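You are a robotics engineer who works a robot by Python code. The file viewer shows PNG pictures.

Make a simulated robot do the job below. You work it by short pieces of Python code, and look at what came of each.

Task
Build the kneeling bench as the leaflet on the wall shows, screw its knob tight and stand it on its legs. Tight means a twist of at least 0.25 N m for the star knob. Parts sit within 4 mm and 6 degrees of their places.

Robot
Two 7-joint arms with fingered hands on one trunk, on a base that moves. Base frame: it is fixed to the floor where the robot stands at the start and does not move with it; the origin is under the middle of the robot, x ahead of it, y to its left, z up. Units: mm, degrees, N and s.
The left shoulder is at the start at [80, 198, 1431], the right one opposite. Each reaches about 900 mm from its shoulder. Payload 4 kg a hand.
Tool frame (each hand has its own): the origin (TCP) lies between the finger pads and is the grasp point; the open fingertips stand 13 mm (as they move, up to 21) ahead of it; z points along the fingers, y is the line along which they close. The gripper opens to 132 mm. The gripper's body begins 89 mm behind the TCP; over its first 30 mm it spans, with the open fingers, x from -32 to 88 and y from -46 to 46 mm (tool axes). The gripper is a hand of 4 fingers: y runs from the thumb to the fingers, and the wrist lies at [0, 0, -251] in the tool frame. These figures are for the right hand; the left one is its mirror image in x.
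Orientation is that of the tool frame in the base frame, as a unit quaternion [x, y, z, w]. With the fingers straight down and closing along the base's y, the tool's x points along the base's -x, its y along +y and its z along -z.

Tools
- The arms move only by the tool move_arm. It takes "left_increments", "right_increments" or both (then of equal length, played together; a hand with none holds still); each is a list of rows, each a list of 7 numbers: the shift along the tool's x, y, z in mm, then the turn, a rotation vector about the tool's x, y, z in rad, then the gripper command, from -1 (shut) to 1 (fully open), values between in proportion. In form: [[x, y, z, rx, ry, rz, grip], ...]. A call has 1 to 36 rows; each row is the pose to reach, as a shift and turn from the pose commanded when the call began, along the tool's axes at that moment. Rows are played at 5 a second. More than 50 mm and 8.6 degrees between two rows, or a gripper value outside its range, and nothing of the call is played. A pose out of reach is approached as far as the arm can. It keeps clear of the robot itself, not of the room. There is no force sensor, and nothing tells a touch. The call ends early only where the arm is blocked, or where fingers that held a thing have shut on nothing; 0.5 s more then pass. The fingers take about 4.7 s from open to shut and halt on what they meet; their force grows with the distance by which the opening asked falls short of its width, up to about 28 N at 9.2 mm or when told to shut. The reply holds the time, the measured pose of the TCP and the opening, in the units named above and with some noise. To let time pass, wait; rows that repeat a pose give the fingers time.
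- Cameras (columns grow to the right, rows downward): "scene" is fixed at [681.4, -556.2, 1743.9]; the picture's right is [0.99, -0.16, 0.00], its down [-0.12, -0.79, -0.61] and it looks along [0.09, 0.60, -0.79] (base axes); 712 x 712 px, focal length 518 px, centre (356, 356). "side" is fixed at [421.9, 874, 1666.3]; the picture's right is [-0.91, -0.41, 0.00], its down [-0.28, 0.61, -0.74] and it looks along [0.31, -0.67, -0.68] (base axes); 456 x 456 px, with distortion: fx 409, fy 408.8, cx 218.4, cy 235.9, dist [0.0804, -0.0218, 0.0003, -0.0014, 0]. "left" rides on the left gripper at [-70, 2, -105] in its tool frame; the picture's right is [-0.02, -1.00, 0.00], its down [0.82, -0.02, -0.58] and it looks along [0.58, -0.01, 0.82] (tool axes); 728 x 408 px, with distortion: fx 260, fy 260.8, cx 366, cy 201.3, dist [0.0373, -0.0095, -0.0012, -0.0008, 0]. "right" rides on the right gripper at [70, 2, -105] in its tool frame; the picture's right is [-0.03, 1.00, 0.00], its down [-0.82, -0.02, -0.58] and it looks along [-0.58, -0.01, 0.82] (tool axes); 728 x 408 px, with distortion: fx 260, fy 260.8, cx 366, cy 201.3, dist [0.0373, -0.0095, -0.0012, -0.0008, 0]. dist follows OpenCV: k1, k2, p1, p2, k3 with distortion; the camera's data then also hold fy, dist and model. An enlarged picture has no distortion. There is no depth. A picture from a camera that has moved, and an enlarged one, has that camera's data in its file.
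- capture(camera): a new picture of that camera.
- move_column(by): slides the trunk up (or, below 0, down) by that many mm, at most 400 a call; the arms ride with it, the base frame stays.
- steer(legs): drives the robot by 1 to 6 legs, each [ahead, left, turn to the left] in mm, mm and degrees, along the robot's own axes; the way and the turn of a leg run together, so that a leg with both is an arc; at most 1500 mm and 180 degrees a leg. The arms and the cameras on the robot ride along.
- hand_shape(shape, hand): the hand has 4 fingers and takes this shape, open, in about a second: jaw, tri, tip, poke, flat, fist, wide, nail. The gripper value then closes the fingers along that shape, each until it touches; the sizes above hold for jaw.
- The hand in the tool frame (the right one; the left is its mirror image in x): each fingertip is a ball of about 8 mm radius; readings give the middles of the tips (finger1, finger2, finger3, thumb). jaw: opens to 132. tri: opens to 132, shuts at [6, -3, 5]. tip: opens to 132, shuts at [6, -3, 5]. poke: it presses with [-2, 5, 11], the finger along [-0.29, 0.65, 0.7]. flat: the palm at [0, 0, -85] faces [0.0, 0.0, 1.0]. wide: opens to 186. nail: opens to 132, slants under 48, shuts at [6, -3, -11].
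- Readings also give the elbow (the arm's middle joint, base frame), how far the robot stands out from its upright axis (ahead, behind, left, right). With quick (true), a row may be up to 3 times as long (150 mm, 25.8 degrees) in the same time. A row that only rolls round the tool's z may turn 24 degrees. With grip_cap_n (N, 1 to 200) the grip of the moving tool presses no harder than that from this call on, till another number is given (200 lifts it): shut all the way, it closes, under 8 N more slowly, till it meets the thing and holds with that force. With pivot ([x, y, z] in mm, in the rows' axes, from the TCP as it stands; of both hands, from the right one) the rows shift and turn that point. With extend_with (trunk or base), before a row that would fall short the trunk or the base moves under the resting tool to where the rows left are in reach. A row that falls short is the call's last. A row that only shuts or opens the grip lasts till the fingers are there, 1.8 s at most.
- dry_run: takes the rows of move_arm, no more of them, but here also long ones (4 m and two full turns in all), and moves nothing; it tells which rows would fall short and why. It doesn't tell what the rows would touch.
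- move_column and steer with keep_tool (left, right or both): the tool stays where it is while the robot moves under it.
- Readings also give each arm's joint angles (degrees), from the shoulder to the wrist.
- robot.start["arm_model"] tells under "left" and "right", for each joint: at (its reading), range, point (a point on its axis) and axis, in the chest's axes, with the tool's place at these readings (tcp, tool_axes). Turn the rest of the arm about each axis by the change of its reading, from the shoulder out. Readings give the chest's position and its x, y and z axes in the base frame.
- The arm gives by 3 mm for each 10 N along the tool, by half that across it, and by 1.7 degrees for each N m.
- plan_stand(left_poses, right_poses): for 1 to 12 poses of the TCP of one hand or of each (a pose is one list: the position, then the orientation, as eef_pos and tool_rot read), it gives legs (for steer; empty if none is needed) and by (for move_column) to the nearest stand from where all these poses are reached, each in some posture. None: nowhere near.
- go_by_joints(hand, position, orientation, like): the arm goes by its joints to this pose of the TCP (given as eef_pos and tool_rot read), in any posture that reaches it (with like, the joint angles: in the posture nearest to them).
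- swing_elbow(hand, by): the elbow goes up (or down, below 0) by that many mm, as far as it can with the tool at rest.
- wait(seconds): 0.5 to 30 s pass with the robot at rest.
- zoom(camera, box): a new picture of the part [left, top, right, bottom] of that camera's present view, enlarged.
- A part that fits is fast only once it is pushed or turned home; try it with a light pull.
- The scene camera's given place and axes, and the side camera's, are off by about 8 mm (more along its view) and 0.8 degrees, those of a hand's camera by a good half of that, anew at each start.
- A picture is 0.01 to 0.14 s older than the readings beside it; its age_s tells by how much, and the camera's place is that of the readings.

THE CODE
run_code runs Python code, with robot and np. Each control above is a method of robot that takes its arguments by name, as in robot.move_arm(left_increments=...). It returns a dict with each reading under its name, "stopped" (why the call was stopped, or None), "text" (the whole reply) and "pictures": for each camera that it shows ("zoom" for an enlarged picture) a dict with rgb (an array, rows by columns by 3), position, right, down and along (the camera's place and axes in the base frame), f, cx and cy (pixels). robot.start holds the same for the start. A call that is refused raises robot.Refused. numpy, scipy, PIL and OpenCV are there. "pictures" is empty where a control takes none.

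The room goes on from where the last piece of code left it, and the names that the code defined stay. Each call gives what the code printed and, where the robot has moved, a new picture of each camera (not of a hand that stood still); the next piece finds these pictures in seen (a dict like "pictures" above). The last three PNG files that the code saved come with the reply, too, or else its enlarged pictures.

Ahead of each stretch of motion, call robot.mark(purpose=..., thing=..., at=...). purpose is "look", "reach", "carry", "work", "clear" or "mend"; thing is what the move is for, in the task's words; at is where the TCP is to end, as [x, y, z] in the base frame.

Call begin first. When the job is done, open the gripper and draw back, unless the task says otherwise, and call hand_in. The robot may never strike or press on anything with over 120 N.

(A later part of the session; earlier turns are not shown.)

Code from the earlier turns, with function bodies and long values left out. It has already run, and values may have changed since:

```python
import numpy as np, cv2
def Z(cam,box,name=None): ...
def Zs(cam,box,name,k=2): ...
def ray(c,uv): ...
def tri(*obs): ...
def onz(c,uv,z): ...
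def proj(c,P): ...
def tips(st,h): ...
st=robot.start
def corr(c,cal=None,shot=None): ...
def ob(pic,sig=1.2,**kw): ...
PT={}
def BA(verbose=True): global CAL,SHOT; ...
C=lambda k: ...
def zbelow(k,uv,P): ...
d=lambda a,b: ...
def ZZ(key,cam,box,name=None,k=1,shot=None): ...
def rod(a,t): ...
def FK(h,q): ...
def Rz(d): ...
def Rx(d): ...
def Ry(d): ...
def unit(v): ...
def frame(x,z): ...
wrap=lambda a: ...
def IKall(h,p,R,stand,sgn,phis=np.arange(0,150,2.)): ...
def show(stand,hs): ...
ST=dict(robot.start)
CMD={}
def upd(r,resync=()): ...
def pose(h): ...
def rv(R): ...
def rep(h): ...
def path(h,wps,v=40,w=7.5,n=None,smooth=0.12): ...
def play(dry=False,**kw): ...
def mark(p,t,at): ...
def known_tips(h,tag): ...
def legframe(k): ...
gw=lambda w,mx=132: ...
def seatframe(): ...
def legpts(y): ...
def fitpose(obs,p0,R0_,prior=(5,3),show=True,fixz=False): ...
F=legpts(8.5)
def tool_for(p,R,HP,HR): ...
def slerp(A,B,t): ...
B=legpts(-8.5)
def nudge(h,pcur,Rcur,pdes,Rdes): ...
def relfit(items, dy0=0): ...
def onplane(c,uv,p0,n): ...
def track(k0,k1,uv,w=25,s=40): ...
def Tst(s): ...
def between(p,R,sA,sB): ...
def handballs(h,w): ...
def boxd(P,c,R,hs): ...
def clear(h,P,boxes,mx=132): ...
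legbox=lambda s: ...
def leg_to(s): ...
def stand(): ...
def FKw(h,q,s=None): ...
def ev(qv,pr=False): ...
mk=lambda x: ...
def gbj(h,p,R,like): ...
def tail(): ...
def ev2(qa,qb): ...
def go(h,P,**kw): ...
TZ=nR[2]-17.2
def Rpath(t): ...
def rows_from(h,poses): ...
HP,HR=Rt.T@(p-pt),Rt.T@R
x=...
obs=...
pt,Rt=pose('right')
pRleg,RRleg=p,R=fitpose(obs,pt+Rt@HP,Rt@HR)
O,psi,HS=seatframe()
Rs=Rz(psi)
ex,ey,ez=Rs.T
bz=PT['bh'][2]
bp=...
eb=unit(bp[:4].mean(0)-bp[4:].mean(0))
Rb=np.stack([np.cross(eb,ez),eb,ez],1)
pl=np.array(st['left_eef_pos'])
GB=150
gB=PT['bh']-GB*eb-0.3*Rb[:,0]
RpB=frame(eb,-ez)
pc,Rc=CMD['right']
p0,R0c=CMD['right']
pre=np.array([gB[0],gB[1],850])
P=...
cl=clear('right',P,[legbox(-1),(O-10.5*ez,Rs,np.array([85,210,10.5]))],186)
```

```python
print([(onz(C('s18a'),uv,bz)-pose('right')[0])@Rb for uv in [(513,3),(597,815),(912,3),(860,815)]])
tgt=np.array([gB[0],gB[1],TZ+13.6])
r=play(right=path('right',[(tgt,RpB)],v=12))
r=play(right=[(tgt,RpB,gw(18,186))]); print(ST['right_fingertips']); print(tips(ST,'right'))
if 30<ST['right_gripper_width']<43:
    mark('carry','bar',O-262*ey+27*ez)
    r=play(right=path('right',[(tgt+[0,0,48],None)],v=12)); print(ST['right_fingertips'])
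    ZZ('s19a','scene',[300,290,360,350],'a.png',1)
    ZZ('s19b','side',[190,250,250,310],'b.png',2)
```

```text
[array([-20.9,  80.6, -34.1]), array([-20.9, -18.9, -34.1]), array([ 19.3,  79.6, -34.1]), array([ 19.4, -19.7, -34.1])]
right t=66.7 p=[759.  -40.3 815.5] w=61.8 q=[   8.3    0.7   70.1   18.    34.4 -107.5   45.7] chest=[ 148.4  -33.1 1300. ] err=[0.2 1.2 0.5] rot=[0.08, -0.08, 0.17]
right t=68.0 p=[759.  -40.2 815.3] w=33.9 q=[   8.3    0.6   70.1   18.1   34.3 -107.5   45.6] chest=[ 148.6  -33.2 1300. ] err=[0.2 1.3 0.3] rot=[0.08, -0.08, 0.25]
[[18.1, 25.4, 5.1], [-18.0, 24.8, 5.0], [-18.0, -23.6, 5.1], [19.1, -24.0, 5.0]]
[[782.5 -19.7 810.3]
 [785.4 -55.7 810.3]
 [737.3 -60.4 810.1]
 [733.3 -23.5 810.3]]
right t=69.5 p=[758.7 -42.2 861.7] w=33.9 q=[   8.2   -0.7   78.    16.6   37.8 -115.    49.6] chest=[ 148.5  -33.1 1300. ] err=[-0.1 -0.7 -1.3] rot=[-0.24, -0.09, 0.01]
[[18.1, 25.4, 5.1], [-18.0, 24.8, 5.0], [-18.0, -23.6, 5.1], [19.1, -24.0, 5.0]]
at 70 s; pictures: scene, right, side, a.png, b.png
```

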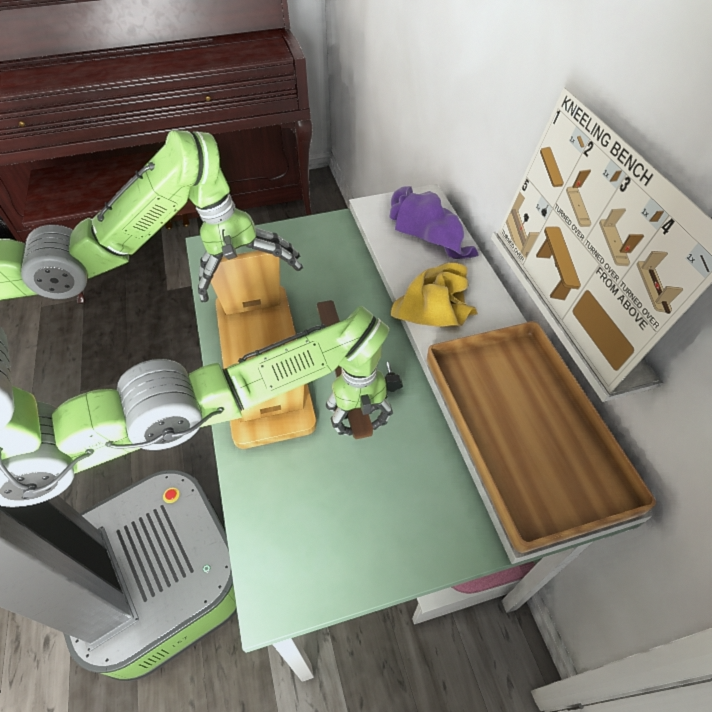

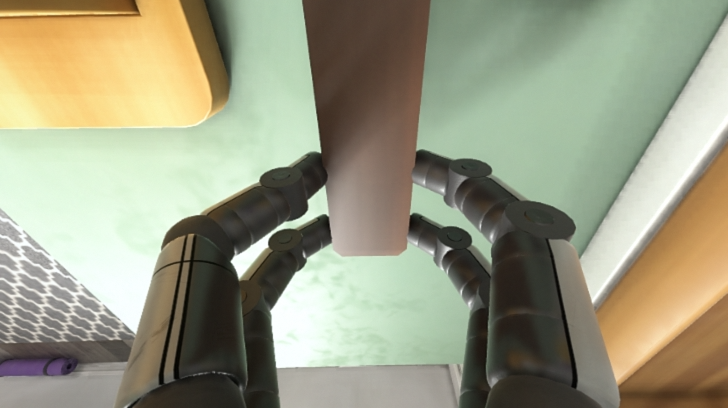

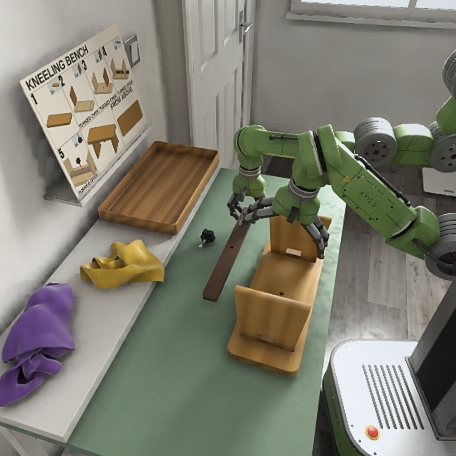

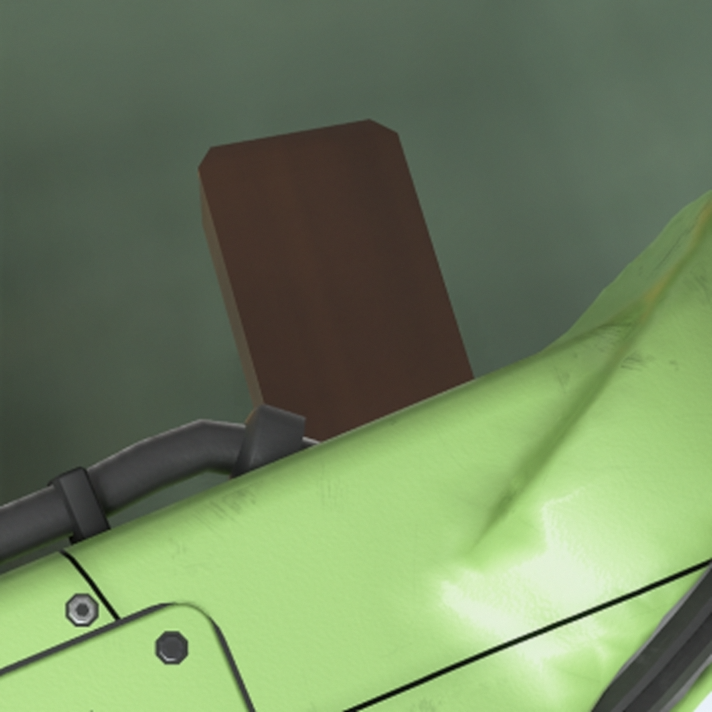

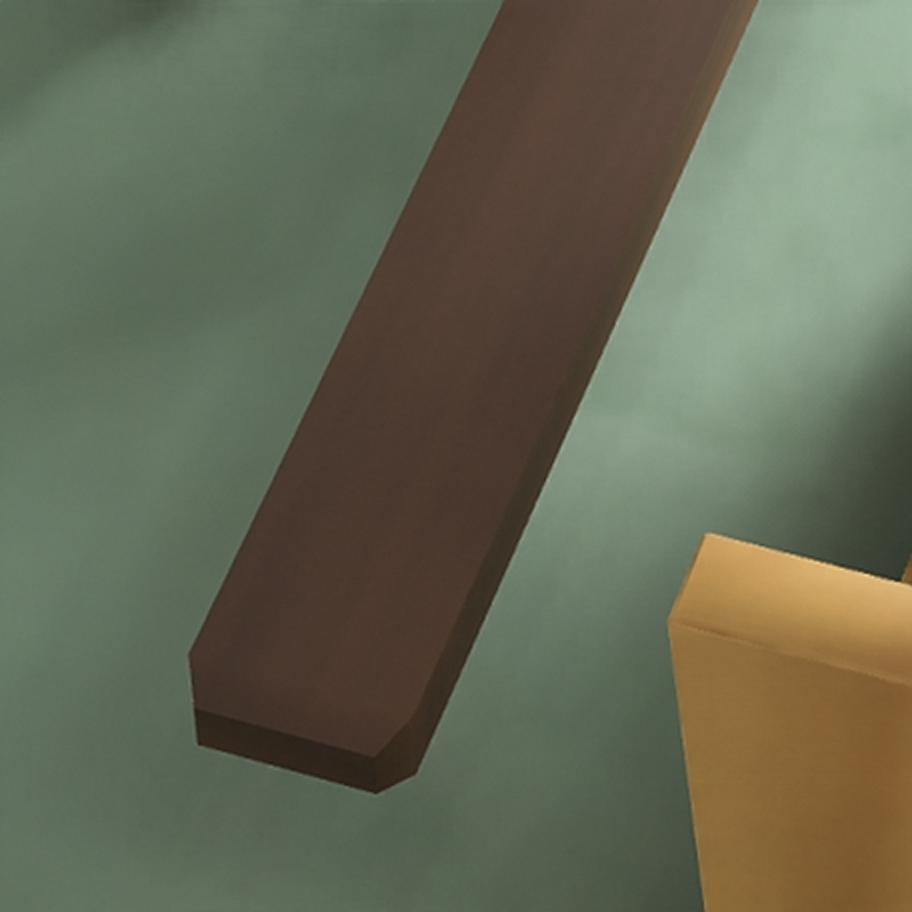

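```python
tf=tri((C('s19a'),(211,147)),(C('s19b'),(375,757))); tb=tri((C('s19a'),(370,119)),(C('s19b'),(195,708))); sb=tri((C('s19a'),(399,133)),(C('s19b'),(188,654)))
print(tf,tb,sb,zbelow('s19b',(377,794),tf[0]),zbelow('s19b',(198,744),tb[0]))
pc,Rc=CMD['right']
for t in (tf,tb,sb): print((t[0]-pc)@Rb)
print('bar top at grip rel cmd',bz-815.3)
```

```text
(array([713.4, 290.2, 852.6]), [0.1, 0.1]) (array([745.2, 293. , 852.2]), [0.1, 0.1]) (array([750.2, 285.4, 855.3]), [0.1, 0.1]) (np.float64(842.7), 0.2) (np.float64(842.6), 0.3)
[-14.3 334.5 -10.5]
[ 17.6 334.4 -10.8]
[ 21.8 326.3  -7.7]
bar top at grip rel cmd 1.6012084051112652
at 70 s; pictures: none, as the robot has not moved
```

```python
tip=(tf[0]+tb[0])/2-4.9*ez
Rbar=Rb@Rz(-0.3)@Rx(-1.5)
BP,BR=Rc.T@(tip-pc),Rc.T@Rbar
MZ=22.5
def bar_at(x,y,z): return tool_for(O+Rs@[x,y,z],Rs,BP,BR)
P=path('right',[bar_at(140,-130,30),bar_at(95,-186,30),bar_at(12,-180,25)+(None,25),bar_at(0.4,-163.2,MZ)+(None,9)],v=36)
print([(Rs.T@(p+R@BP-O)).round().astype(int).tolist() for p,R,g in P])
r=go('right',P)
ZZ('s20a','scene',[245,385,300,440],'a.png',2)
ZZ('s20b','side',[278,236,310,268],'b.png',2)
```

```text
[[165, 82, 25], [162, 51, 25], [158, 13, 26], [153, -23, 27], [149, -58, 27], [145, -91, 29], [141, -124, 30], [127, -160, 30], [99, -185, 30], [74, -185, 29], [44, -183, 28], [19, -181, 26], [8, -179, 24], [2, -171, 23], [0, -165, 23], [0, -163, 23]]
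16 rows: every row is in reach
right fingertips at the last pose, as now bent (base frame): [[643.0, -297.0, 847.0], [646.0, -333.0, 847.0], [598.0, -338.0, 847.0], [594.0, -301.0, 848.0]]
right t=73.0 p=[ 618.9 -319.9  852.2] w=33.9 q=[  49.6  -41.6   93.6   46.    43.6 -122.5   12.6] chest=[ 146.4  -35.  1296.9] err=[-0.9 -2.4  0. ] rot=[-0.13, 0.17, -0.3]
at 73 s; pictures: scene, right, side, a.png, b.png
```

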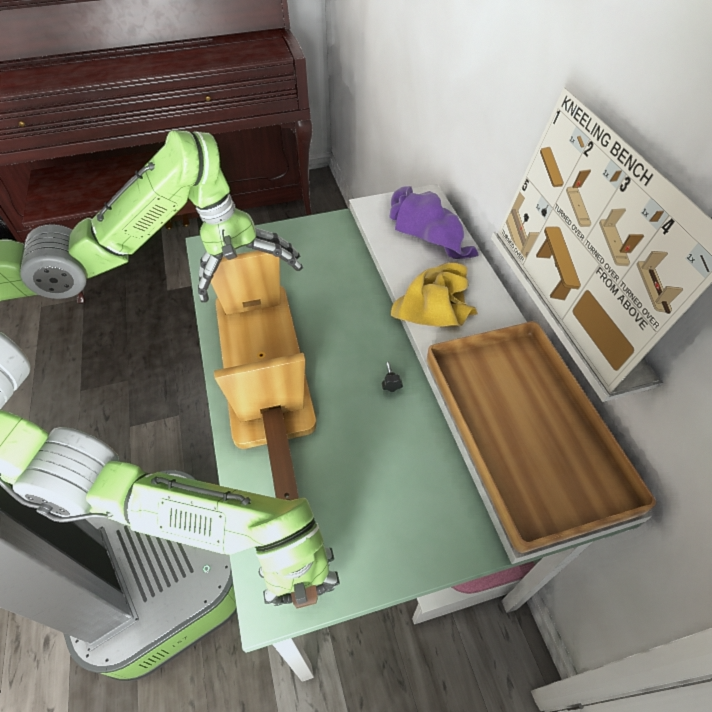

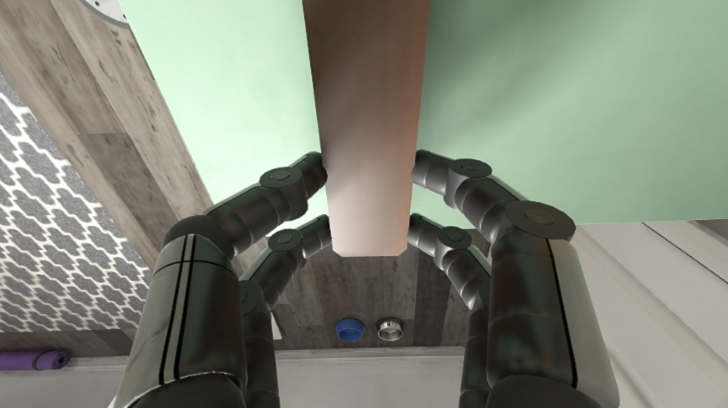

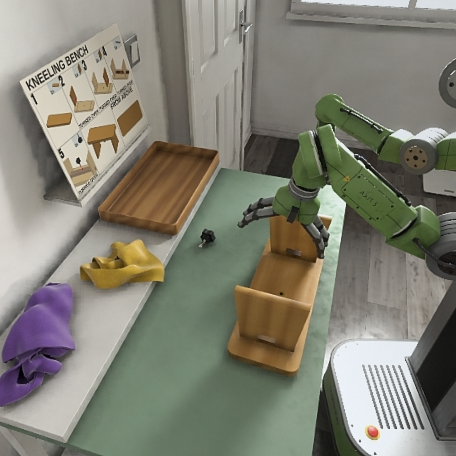

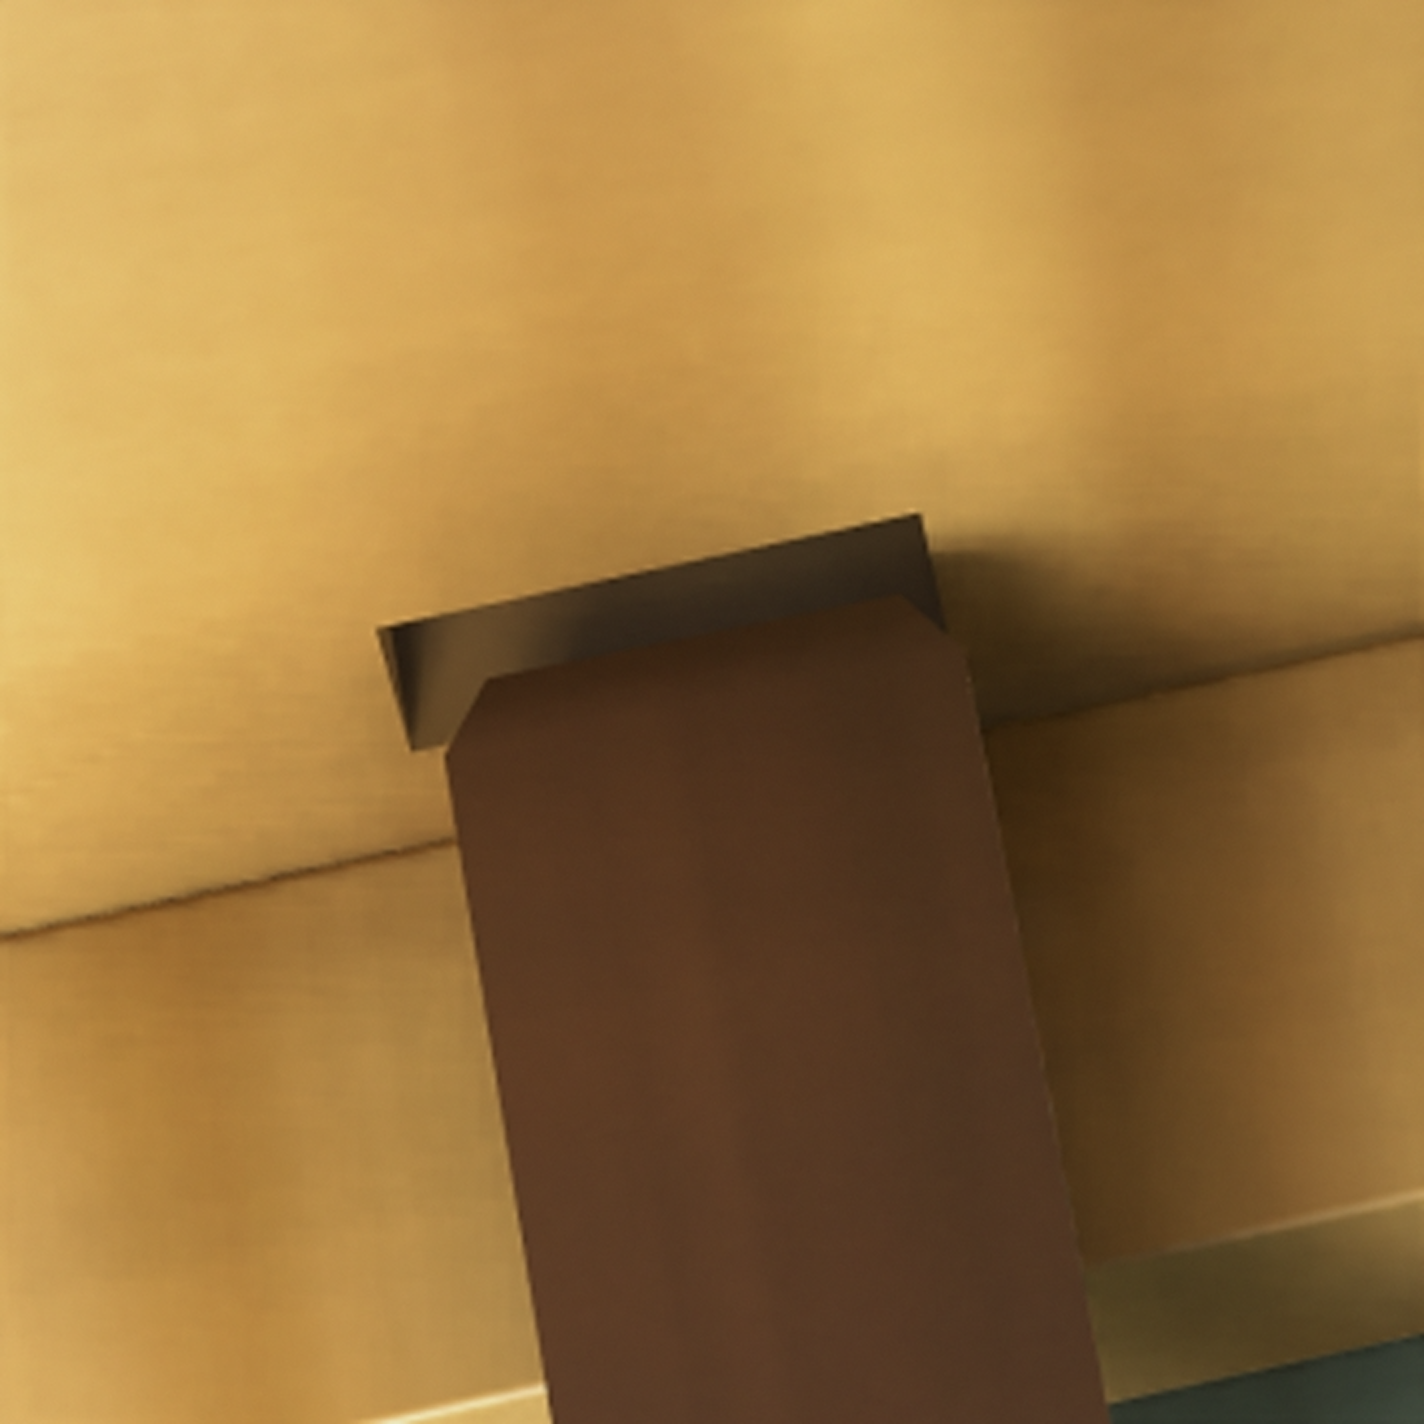

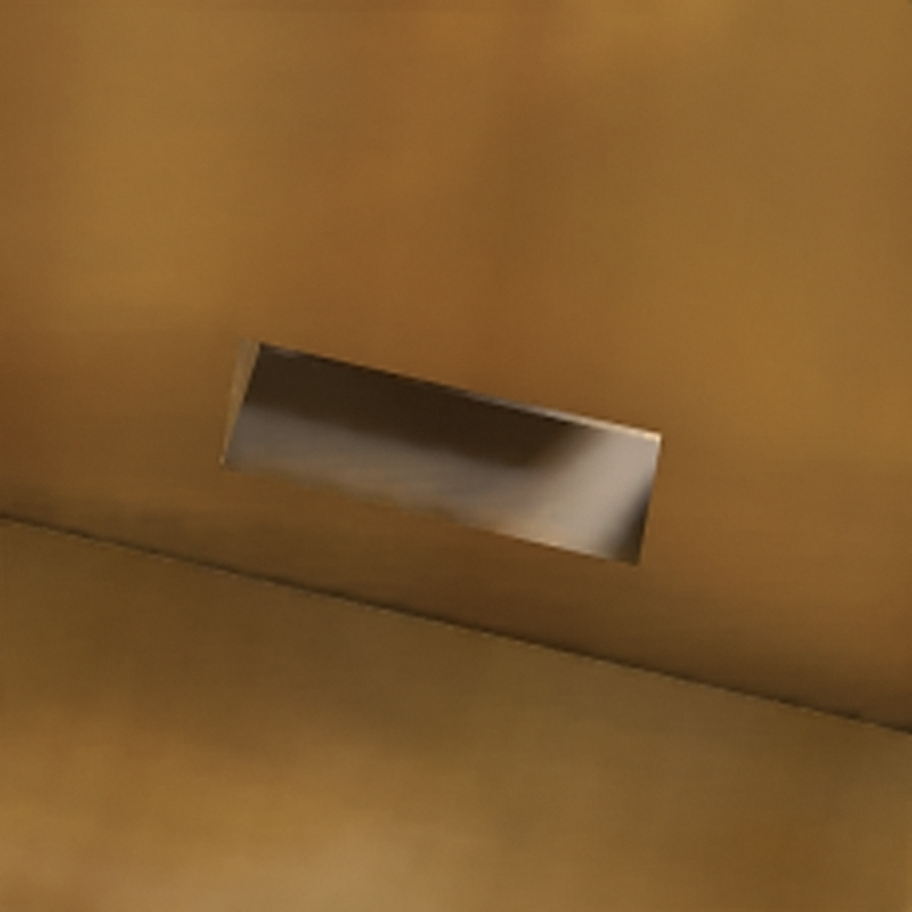

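```python
SF=lambda p:Rs.T@(np.array(p)-O)
for uv in [(375,628),(920,512),(412,752)]: print('mort',SF(onplane(C('s20a'),uv,O-158.9*ey,ey)))
for y in (-163.2,-164.5,-165.5):
    print(y,[SF(onplane(C('s20a'),uv,O+y*ey,ey)) for uv in [(487,678),(899,594)]])
ZZ('s20c','scene',[258,458,308,508],'a.png',1)
ZZ('s20d','scene',[282,570,332,620],'b.png',1)
ZZ('s20e','right',[280,150,460,270],'c.png',2,'s20')
```

```text
mort [ -21.2 -158.9   31.1]
mort [  21.2 -158.9   31. ]
mort [ -21.1 -158.9   12.7]
-163.2 [array([ -13.6, -163.2,   27.5]), array([  18.3, -163.2,   26.9])]
-164.5 [array([ -13.5, -164.5,   29.6]), array([  18.4, -164.5,   28.9])]
-165.5 [array([ -13.4, -165.5,   31.1]), array([  18.4, -165.5,   30.5])]
at 73 s; pictures: a.png, b.png, c.png
```

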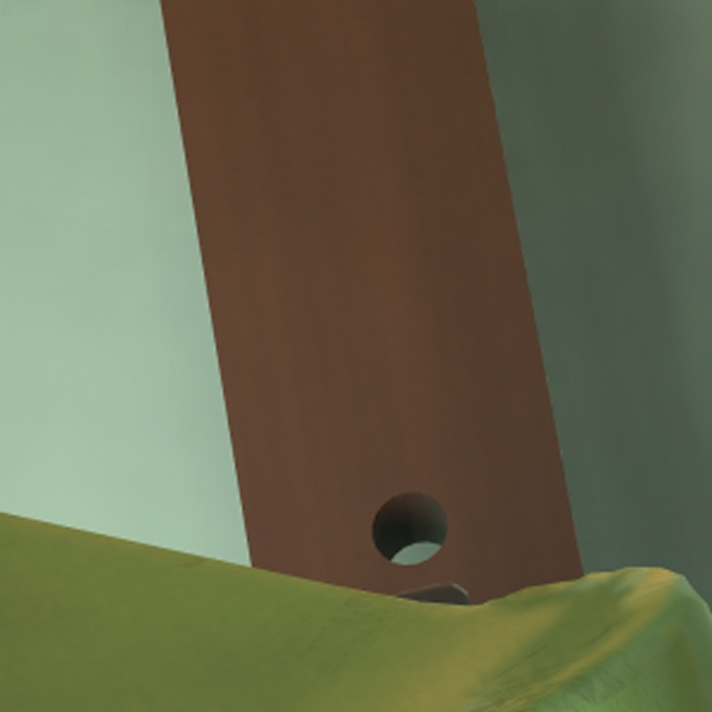

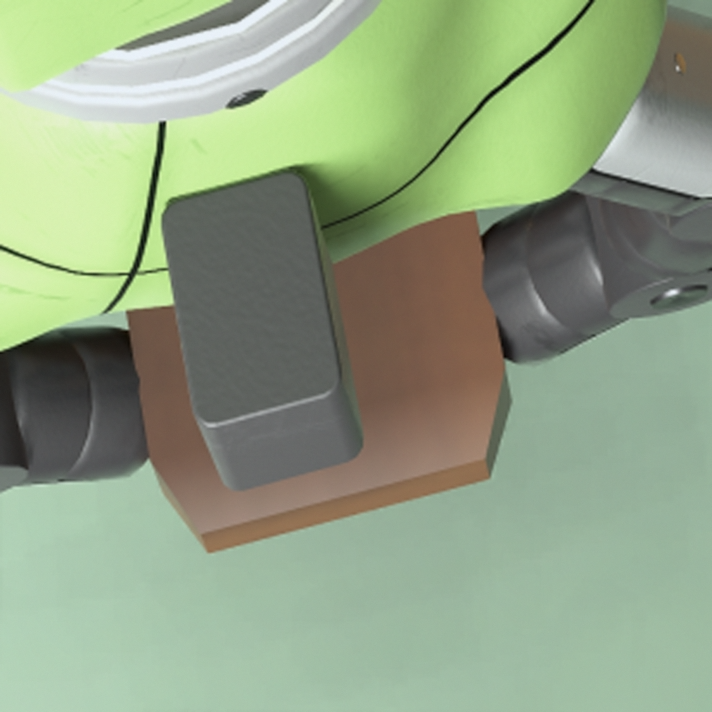

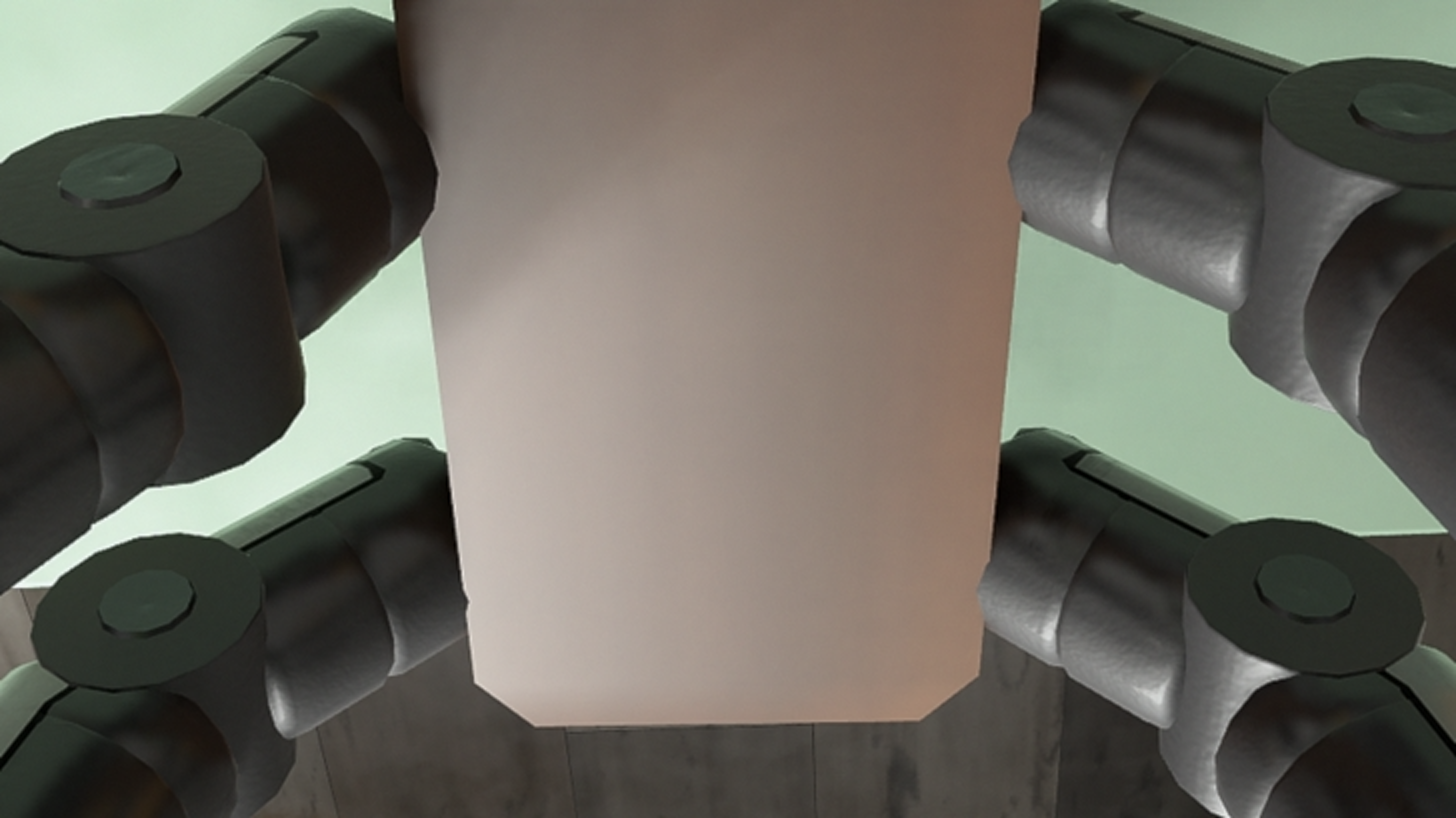

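```python
# bar length from its rest on the table (end edge is 3 mm under the top)
E=[onz(C('knob_sc'),uv,bz-3) for uv in [(63,41),(124,29),(243,682),(317,666)]]; print([(e-PT['bh'])@Rb for e in E])
HL_=np.linalg.norm((E[0]+E[1])/2-(E[2]+E[3])/2)/2; print(HL_)
obs=[('s20a',[-16,HL_,5],(487,678),2),('s20a',[16,HL_,5],(899,594),2),('s20c',[0,0,8],(409.5,528.5),1),('s20d',[-16,-HL_,5],(200,534),1.5),('s20d',[16,-HL_,5],(486,460),1.5),
 ('s20e',[-16,-HL_,5],(537,727),10),('s20e',[16,-HL_,5],(919,721),10)]
p,R=fitpose(obs,O+Rs@[0,-348,MZ],Rs,prior=(1.5,0.6))
print(SF(p),SF(p+R@[0,HL_,0]),SF(p-R@[0,HL_,0]),np.round(rv(Rs.T@R),2).tolist())
```

```text
[array([-15.9, 184.5,  -3. ]), array([ 15.6, 184.7,  -3. ]), array([ -15.9, -185. ,   -3. ]), array([  15.8, -185.5,   -3. ])]
184.92251029113697
res [-0.1  0.3  0.2 -0.4 -0.   0.3  0.5  0.3 -0.8 -0.7  0.5 -0.   0.3  0. ]
[   1.6 -349.2   23.1] [   2.4 -164.3   23.9] [   0.8 -534.1   22.2] [0.27, 0.46, -0.25]
at 73 s; pictures: none, as the robot has not moved
```

```python
pc,Rc=CMD['right']; BP,BR=Rc.T@(p+R@[0,HL_,0]-pc),Rc.T@R
MZ=22.0
P=path('right',[bar_at(0,-160,MZ)+(None,2.5),bar_at(0,-146,MZ)+(None,4),bar_at(0,-115,MZ)+(None,8)])
r=go('right',P)
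ZZ('s21a','scene',[212,325,330,443],'a.png',2)
ZZ('s21b','side',[268,232,318,282],'b.png',2)
for uv in [(1104,336),(1126,424),(828,963),(595,364)]: print(track('s17b','s21a',uv))
```

```text
10 rows: every row is in reach
right fingertips at the last pose, as now bent (base frame): [[637.0, -248.0, 847.0], [641.0, -284.0, 847.0], [592.0, -289.0, 846.0], [588.0, -252.0, 847.0]]
STOPPED: stopped in row 7 (right hand): the arm was blocked; the commanded pose is now the measured one
clock: 75.2
left_eef_pos: [588.2, 195.0, 1036.2]
left_tool_rot: [0.674, 0.73, 0.036, 0.112]
left_gripper_width: 168.7
left_shape: wide
left_fingertips: [[-17.7, 93.4, -7.3], [18.4, 92.7, -7.4], [18.0, -93.2, -8.0], [-18.6, -92.8, -6.7]]
left_joint angles: [-19.3, -12.6, 90.1, 49.0, 71.4, -152.4, 66.5]
left_elbow: [269.3, 192.7, 1128.8]
right_eef_pos: [617.8, -305.4, 854.1]
right_tool_rot: [0.671, 0.742, 0.01, -0.004]
right_gripper_width: 33.9
right_shape: wide
right_fingertips: [[18.1, 25.4, 5.1], [-18.0, 24.8, 5.0], [-18.0, -23.6, 5.1], [19.1, -24.0, 5.0]]
right_joint angles: [47.7, -44.6, 94.2, 49.3, 43.6, -122.5, 14.1]
right_elbow: [329.0, -192.9, 1092.2]
right joints allow a turn about the tool's z of: [150.0, -210.0]
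trunk travel left (down, up): [-704.0, 136.0]
robot x, y, heading: [143.0, -34.0, 25.0]
stands out: [604.0, 275.0, 283.0, 503.0]
chest position: [146.0, -34.6, 1294.8]
chest axes: [[0.9055, 0.4244, -0.0016], [-0.4244, 0.9055, 0.0009], [0.0018, -0.0002, 1.0]]
stopped in row 7 (right hand): the arm was blocked; the commanded pose is now the measured one
right t=75.2 p=[ 617.8 -305.4  854.1] w=33.9 q=[  47.7  -44.6   94.2   49.3   43.6 -122.5   14.1] chest=[ 146.   -34.6 1294.8] err=[  3.7 -36.9   2.3] rot=[-0.11, -0.09, -0.16]
[-1.9 -2.6]
[-2.  -3.3]
[-1.2 -0.2]
[ 0. -0.]
at 75 s; pictures: scene, right, side, a.png, b.png
```

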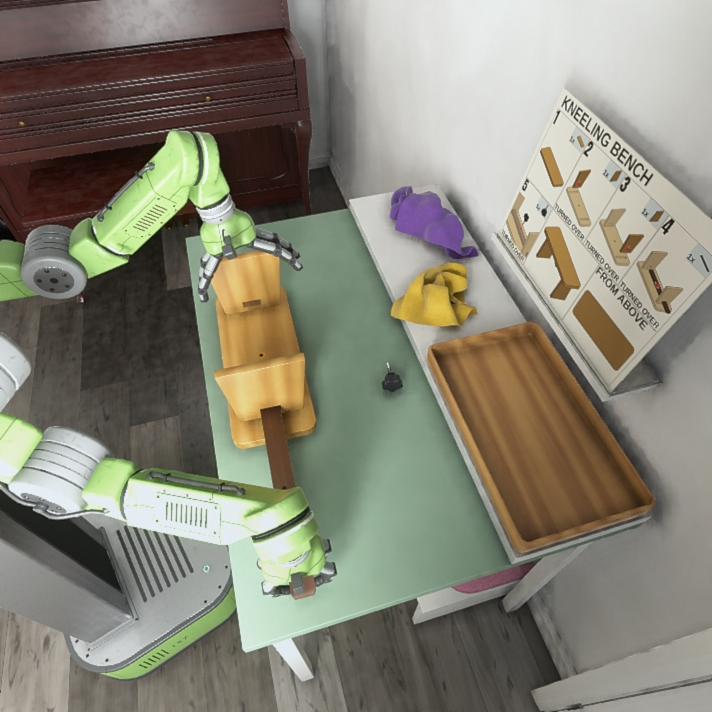

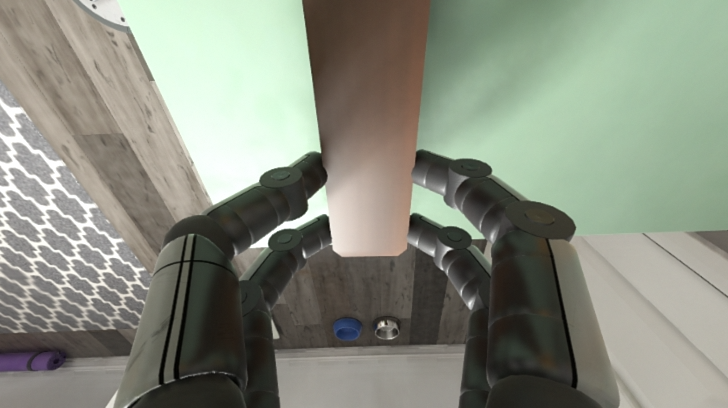

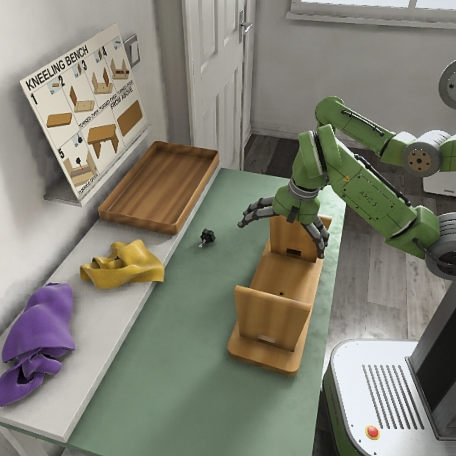

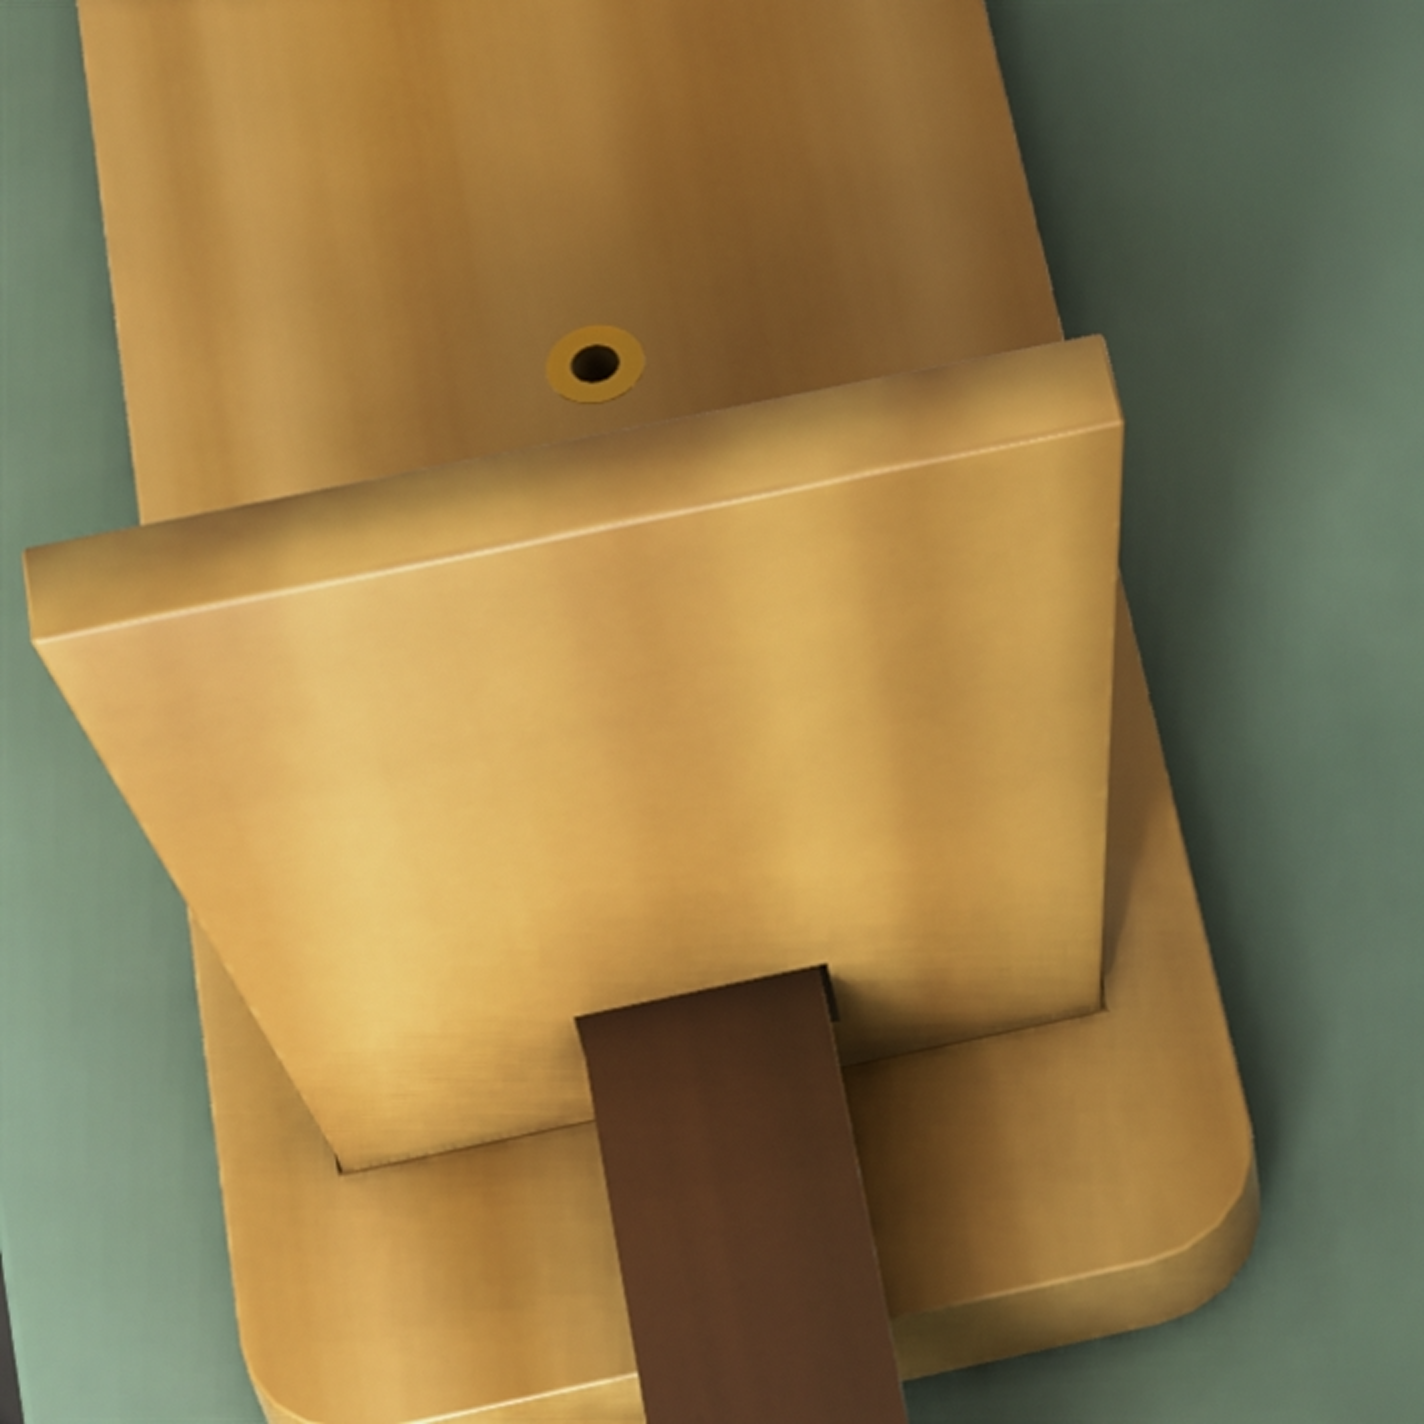

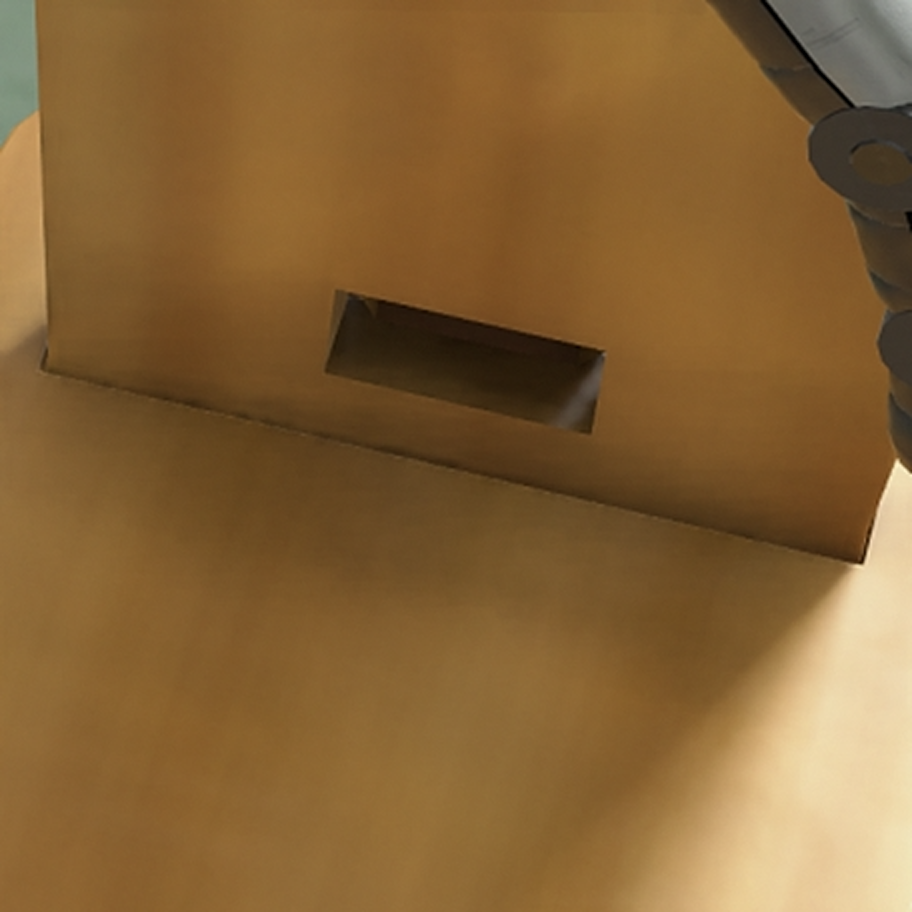

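```python
CMD['right']=pose('right')
mark('mend','bar',CMD['right'][0]-12*ey)
r=play(right=path('right',[(CMD['right'][0]-12*ey,None)],v=5))
r=upd(robot.move_column(by=105,keep_tool='both')); rep('right'); rep('left'); print(ST['right_elbow'])
for y in (-163,-80,0,72):
    p_,R_=bar_at(0,y,MZ); o=IKall('right',p_,R_,stand(),-1)
    print(y,[(q[[0,1,5]].round().astype(int).tolist(),int(FKw('right',q)[2][3][2])) for q in o[::3]])
```

```text
right t=76.1 p=[ 619.4 -317.5  851. ] w=33.9 q=[  49.5  -42.7   93.5   48.2   43.8 -122.7   12.5] chest=[ 146.   -34.7 1294.6] err=[ 0.5 -0.2 -3.1] rot=[0.01, -0.16, -0.0]
right t=78.1 p=[ 619.4 -317.4  851.7] w=33.9 q=[  49.5  -42.2   92.5   48.1   43.1 -121.7   11.9] chest=[ 146.6  -35.5 1299.4] err=[ 0.5 -0.1 -2.4] rot=[0.0, 0.0, 0.0]
left t=78.1 p=[ 587.6  194.3 1036.8] w=168.7 q=[ -19.3  -13.6   90.6   48.3   69.1 -149.7   64.2] chest=[ 146.6  -35.5 1299.4] err=[ 0.  -0.3  0.2] rot=[0.01, 0.0, -0.08]
[336.6, -194.0, 1096.0]
-163 [([49, -41, -122], 1096), ([49, -35, -131], 1064), ([49, -26, -143], 1032), ([49, -15, -157], 1001)]
-80 [([36, -51, -121], 1096), ([36, -43, -131], 1064), ([36, -34, -142], 1032), ([36, -23, -156], 1001)]
0 [([21, -54, -121], 1096), ([21, -46, -130], 1064), ([21, -37, -141], 1032), ([21, -25, -155], 1001)]
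72 [([8, -52, -120], 1096), ([8, -45, -130], 1064), ([8, -35, -141], 1032), ([8, -24, -155], 1001)]
at 78 s; pictures: scene, right, side
```

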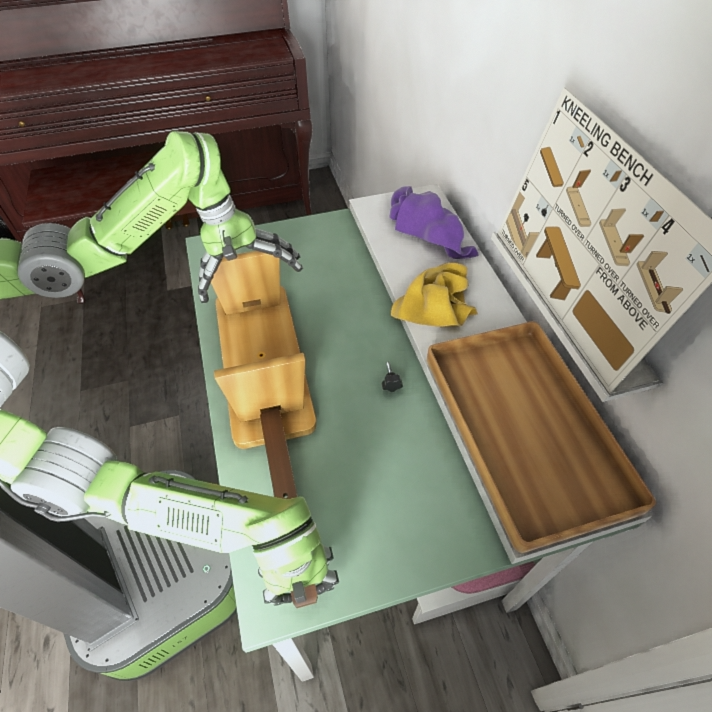

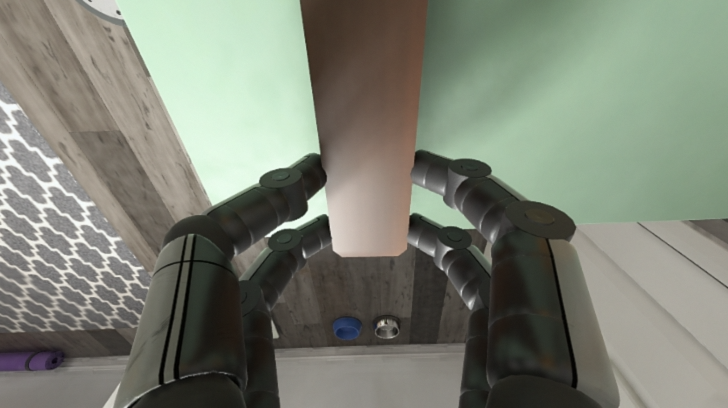

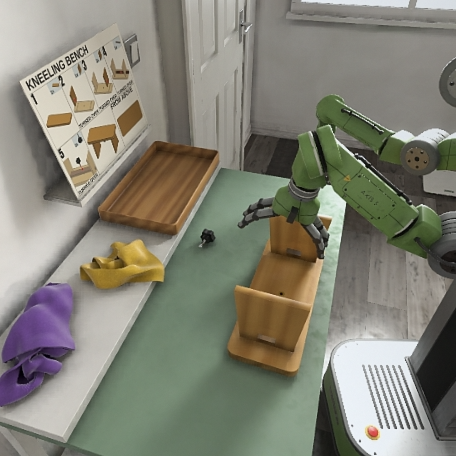

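```python
print(r['text'])
ZZ('s22a','scene',[245,385,300,440],'a.png',2)
ZZ('tmp','scene',[0,320,200,520],'b.png',1)
ZZ('tmp','side',[336,40,456,200],'c.png',2)
```

```text
clock: 78.1
left_eef_pos: [587.6, 194.3, 1036.8]
left_tool_rot: [0.674, 0.73, 0.036, 0.112]
left_gripper_width: 168.7
left_shape: wide
left_fingertips: [[-17.7, 93.4, -7.3], [18.4, 92.7, -7.4], [18.0, -93.2, -8.0], [-18.6, -92.8, -6.7]]
left_joint angles: [-19.3, -13.6, 90.6, 48.3, 69.1, -149.7, 64.2]
left_elbow: [265.7, 190.0, 1132.1]
right_eef_pos: [619.4, -317.4, 851.7]
right_tool_rot: [0.671, 0.742, 0.01, -0.004]
right_gripper_width: 33.9
right_shape: wide
right_fingertips: [[18.1, 25.4, 5.1], [-18.0, 24.8, 5.0], [-18.0, -23.6, 5.1], [18.4, -23.9, 4.6]]
right_joint angles: [49.5, -42.2, 92.5, 48.1, 43.1, -121.7, 11.9]
right_elbow: [336.6, -194.0, 1096.0]
right hand out of reach, approached as far as the arm can: row 1
trunk travel left (down, up): [-709.0, 131.0]
robot x, y, heading: [143.0, -34.0, 25.0]
stands out: [604.0, 275.0, 283.0, 514.0]
chest position: [146.6, -35.5, 1299.4]
chest axes: [[0.9055, 0.4244, -0.0016], [-0.4244, 0.9055, 0.0009], [0.0018, -0.0001, 1.0]]
at 78 s; pictures: a.png, b.png, c.png
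```

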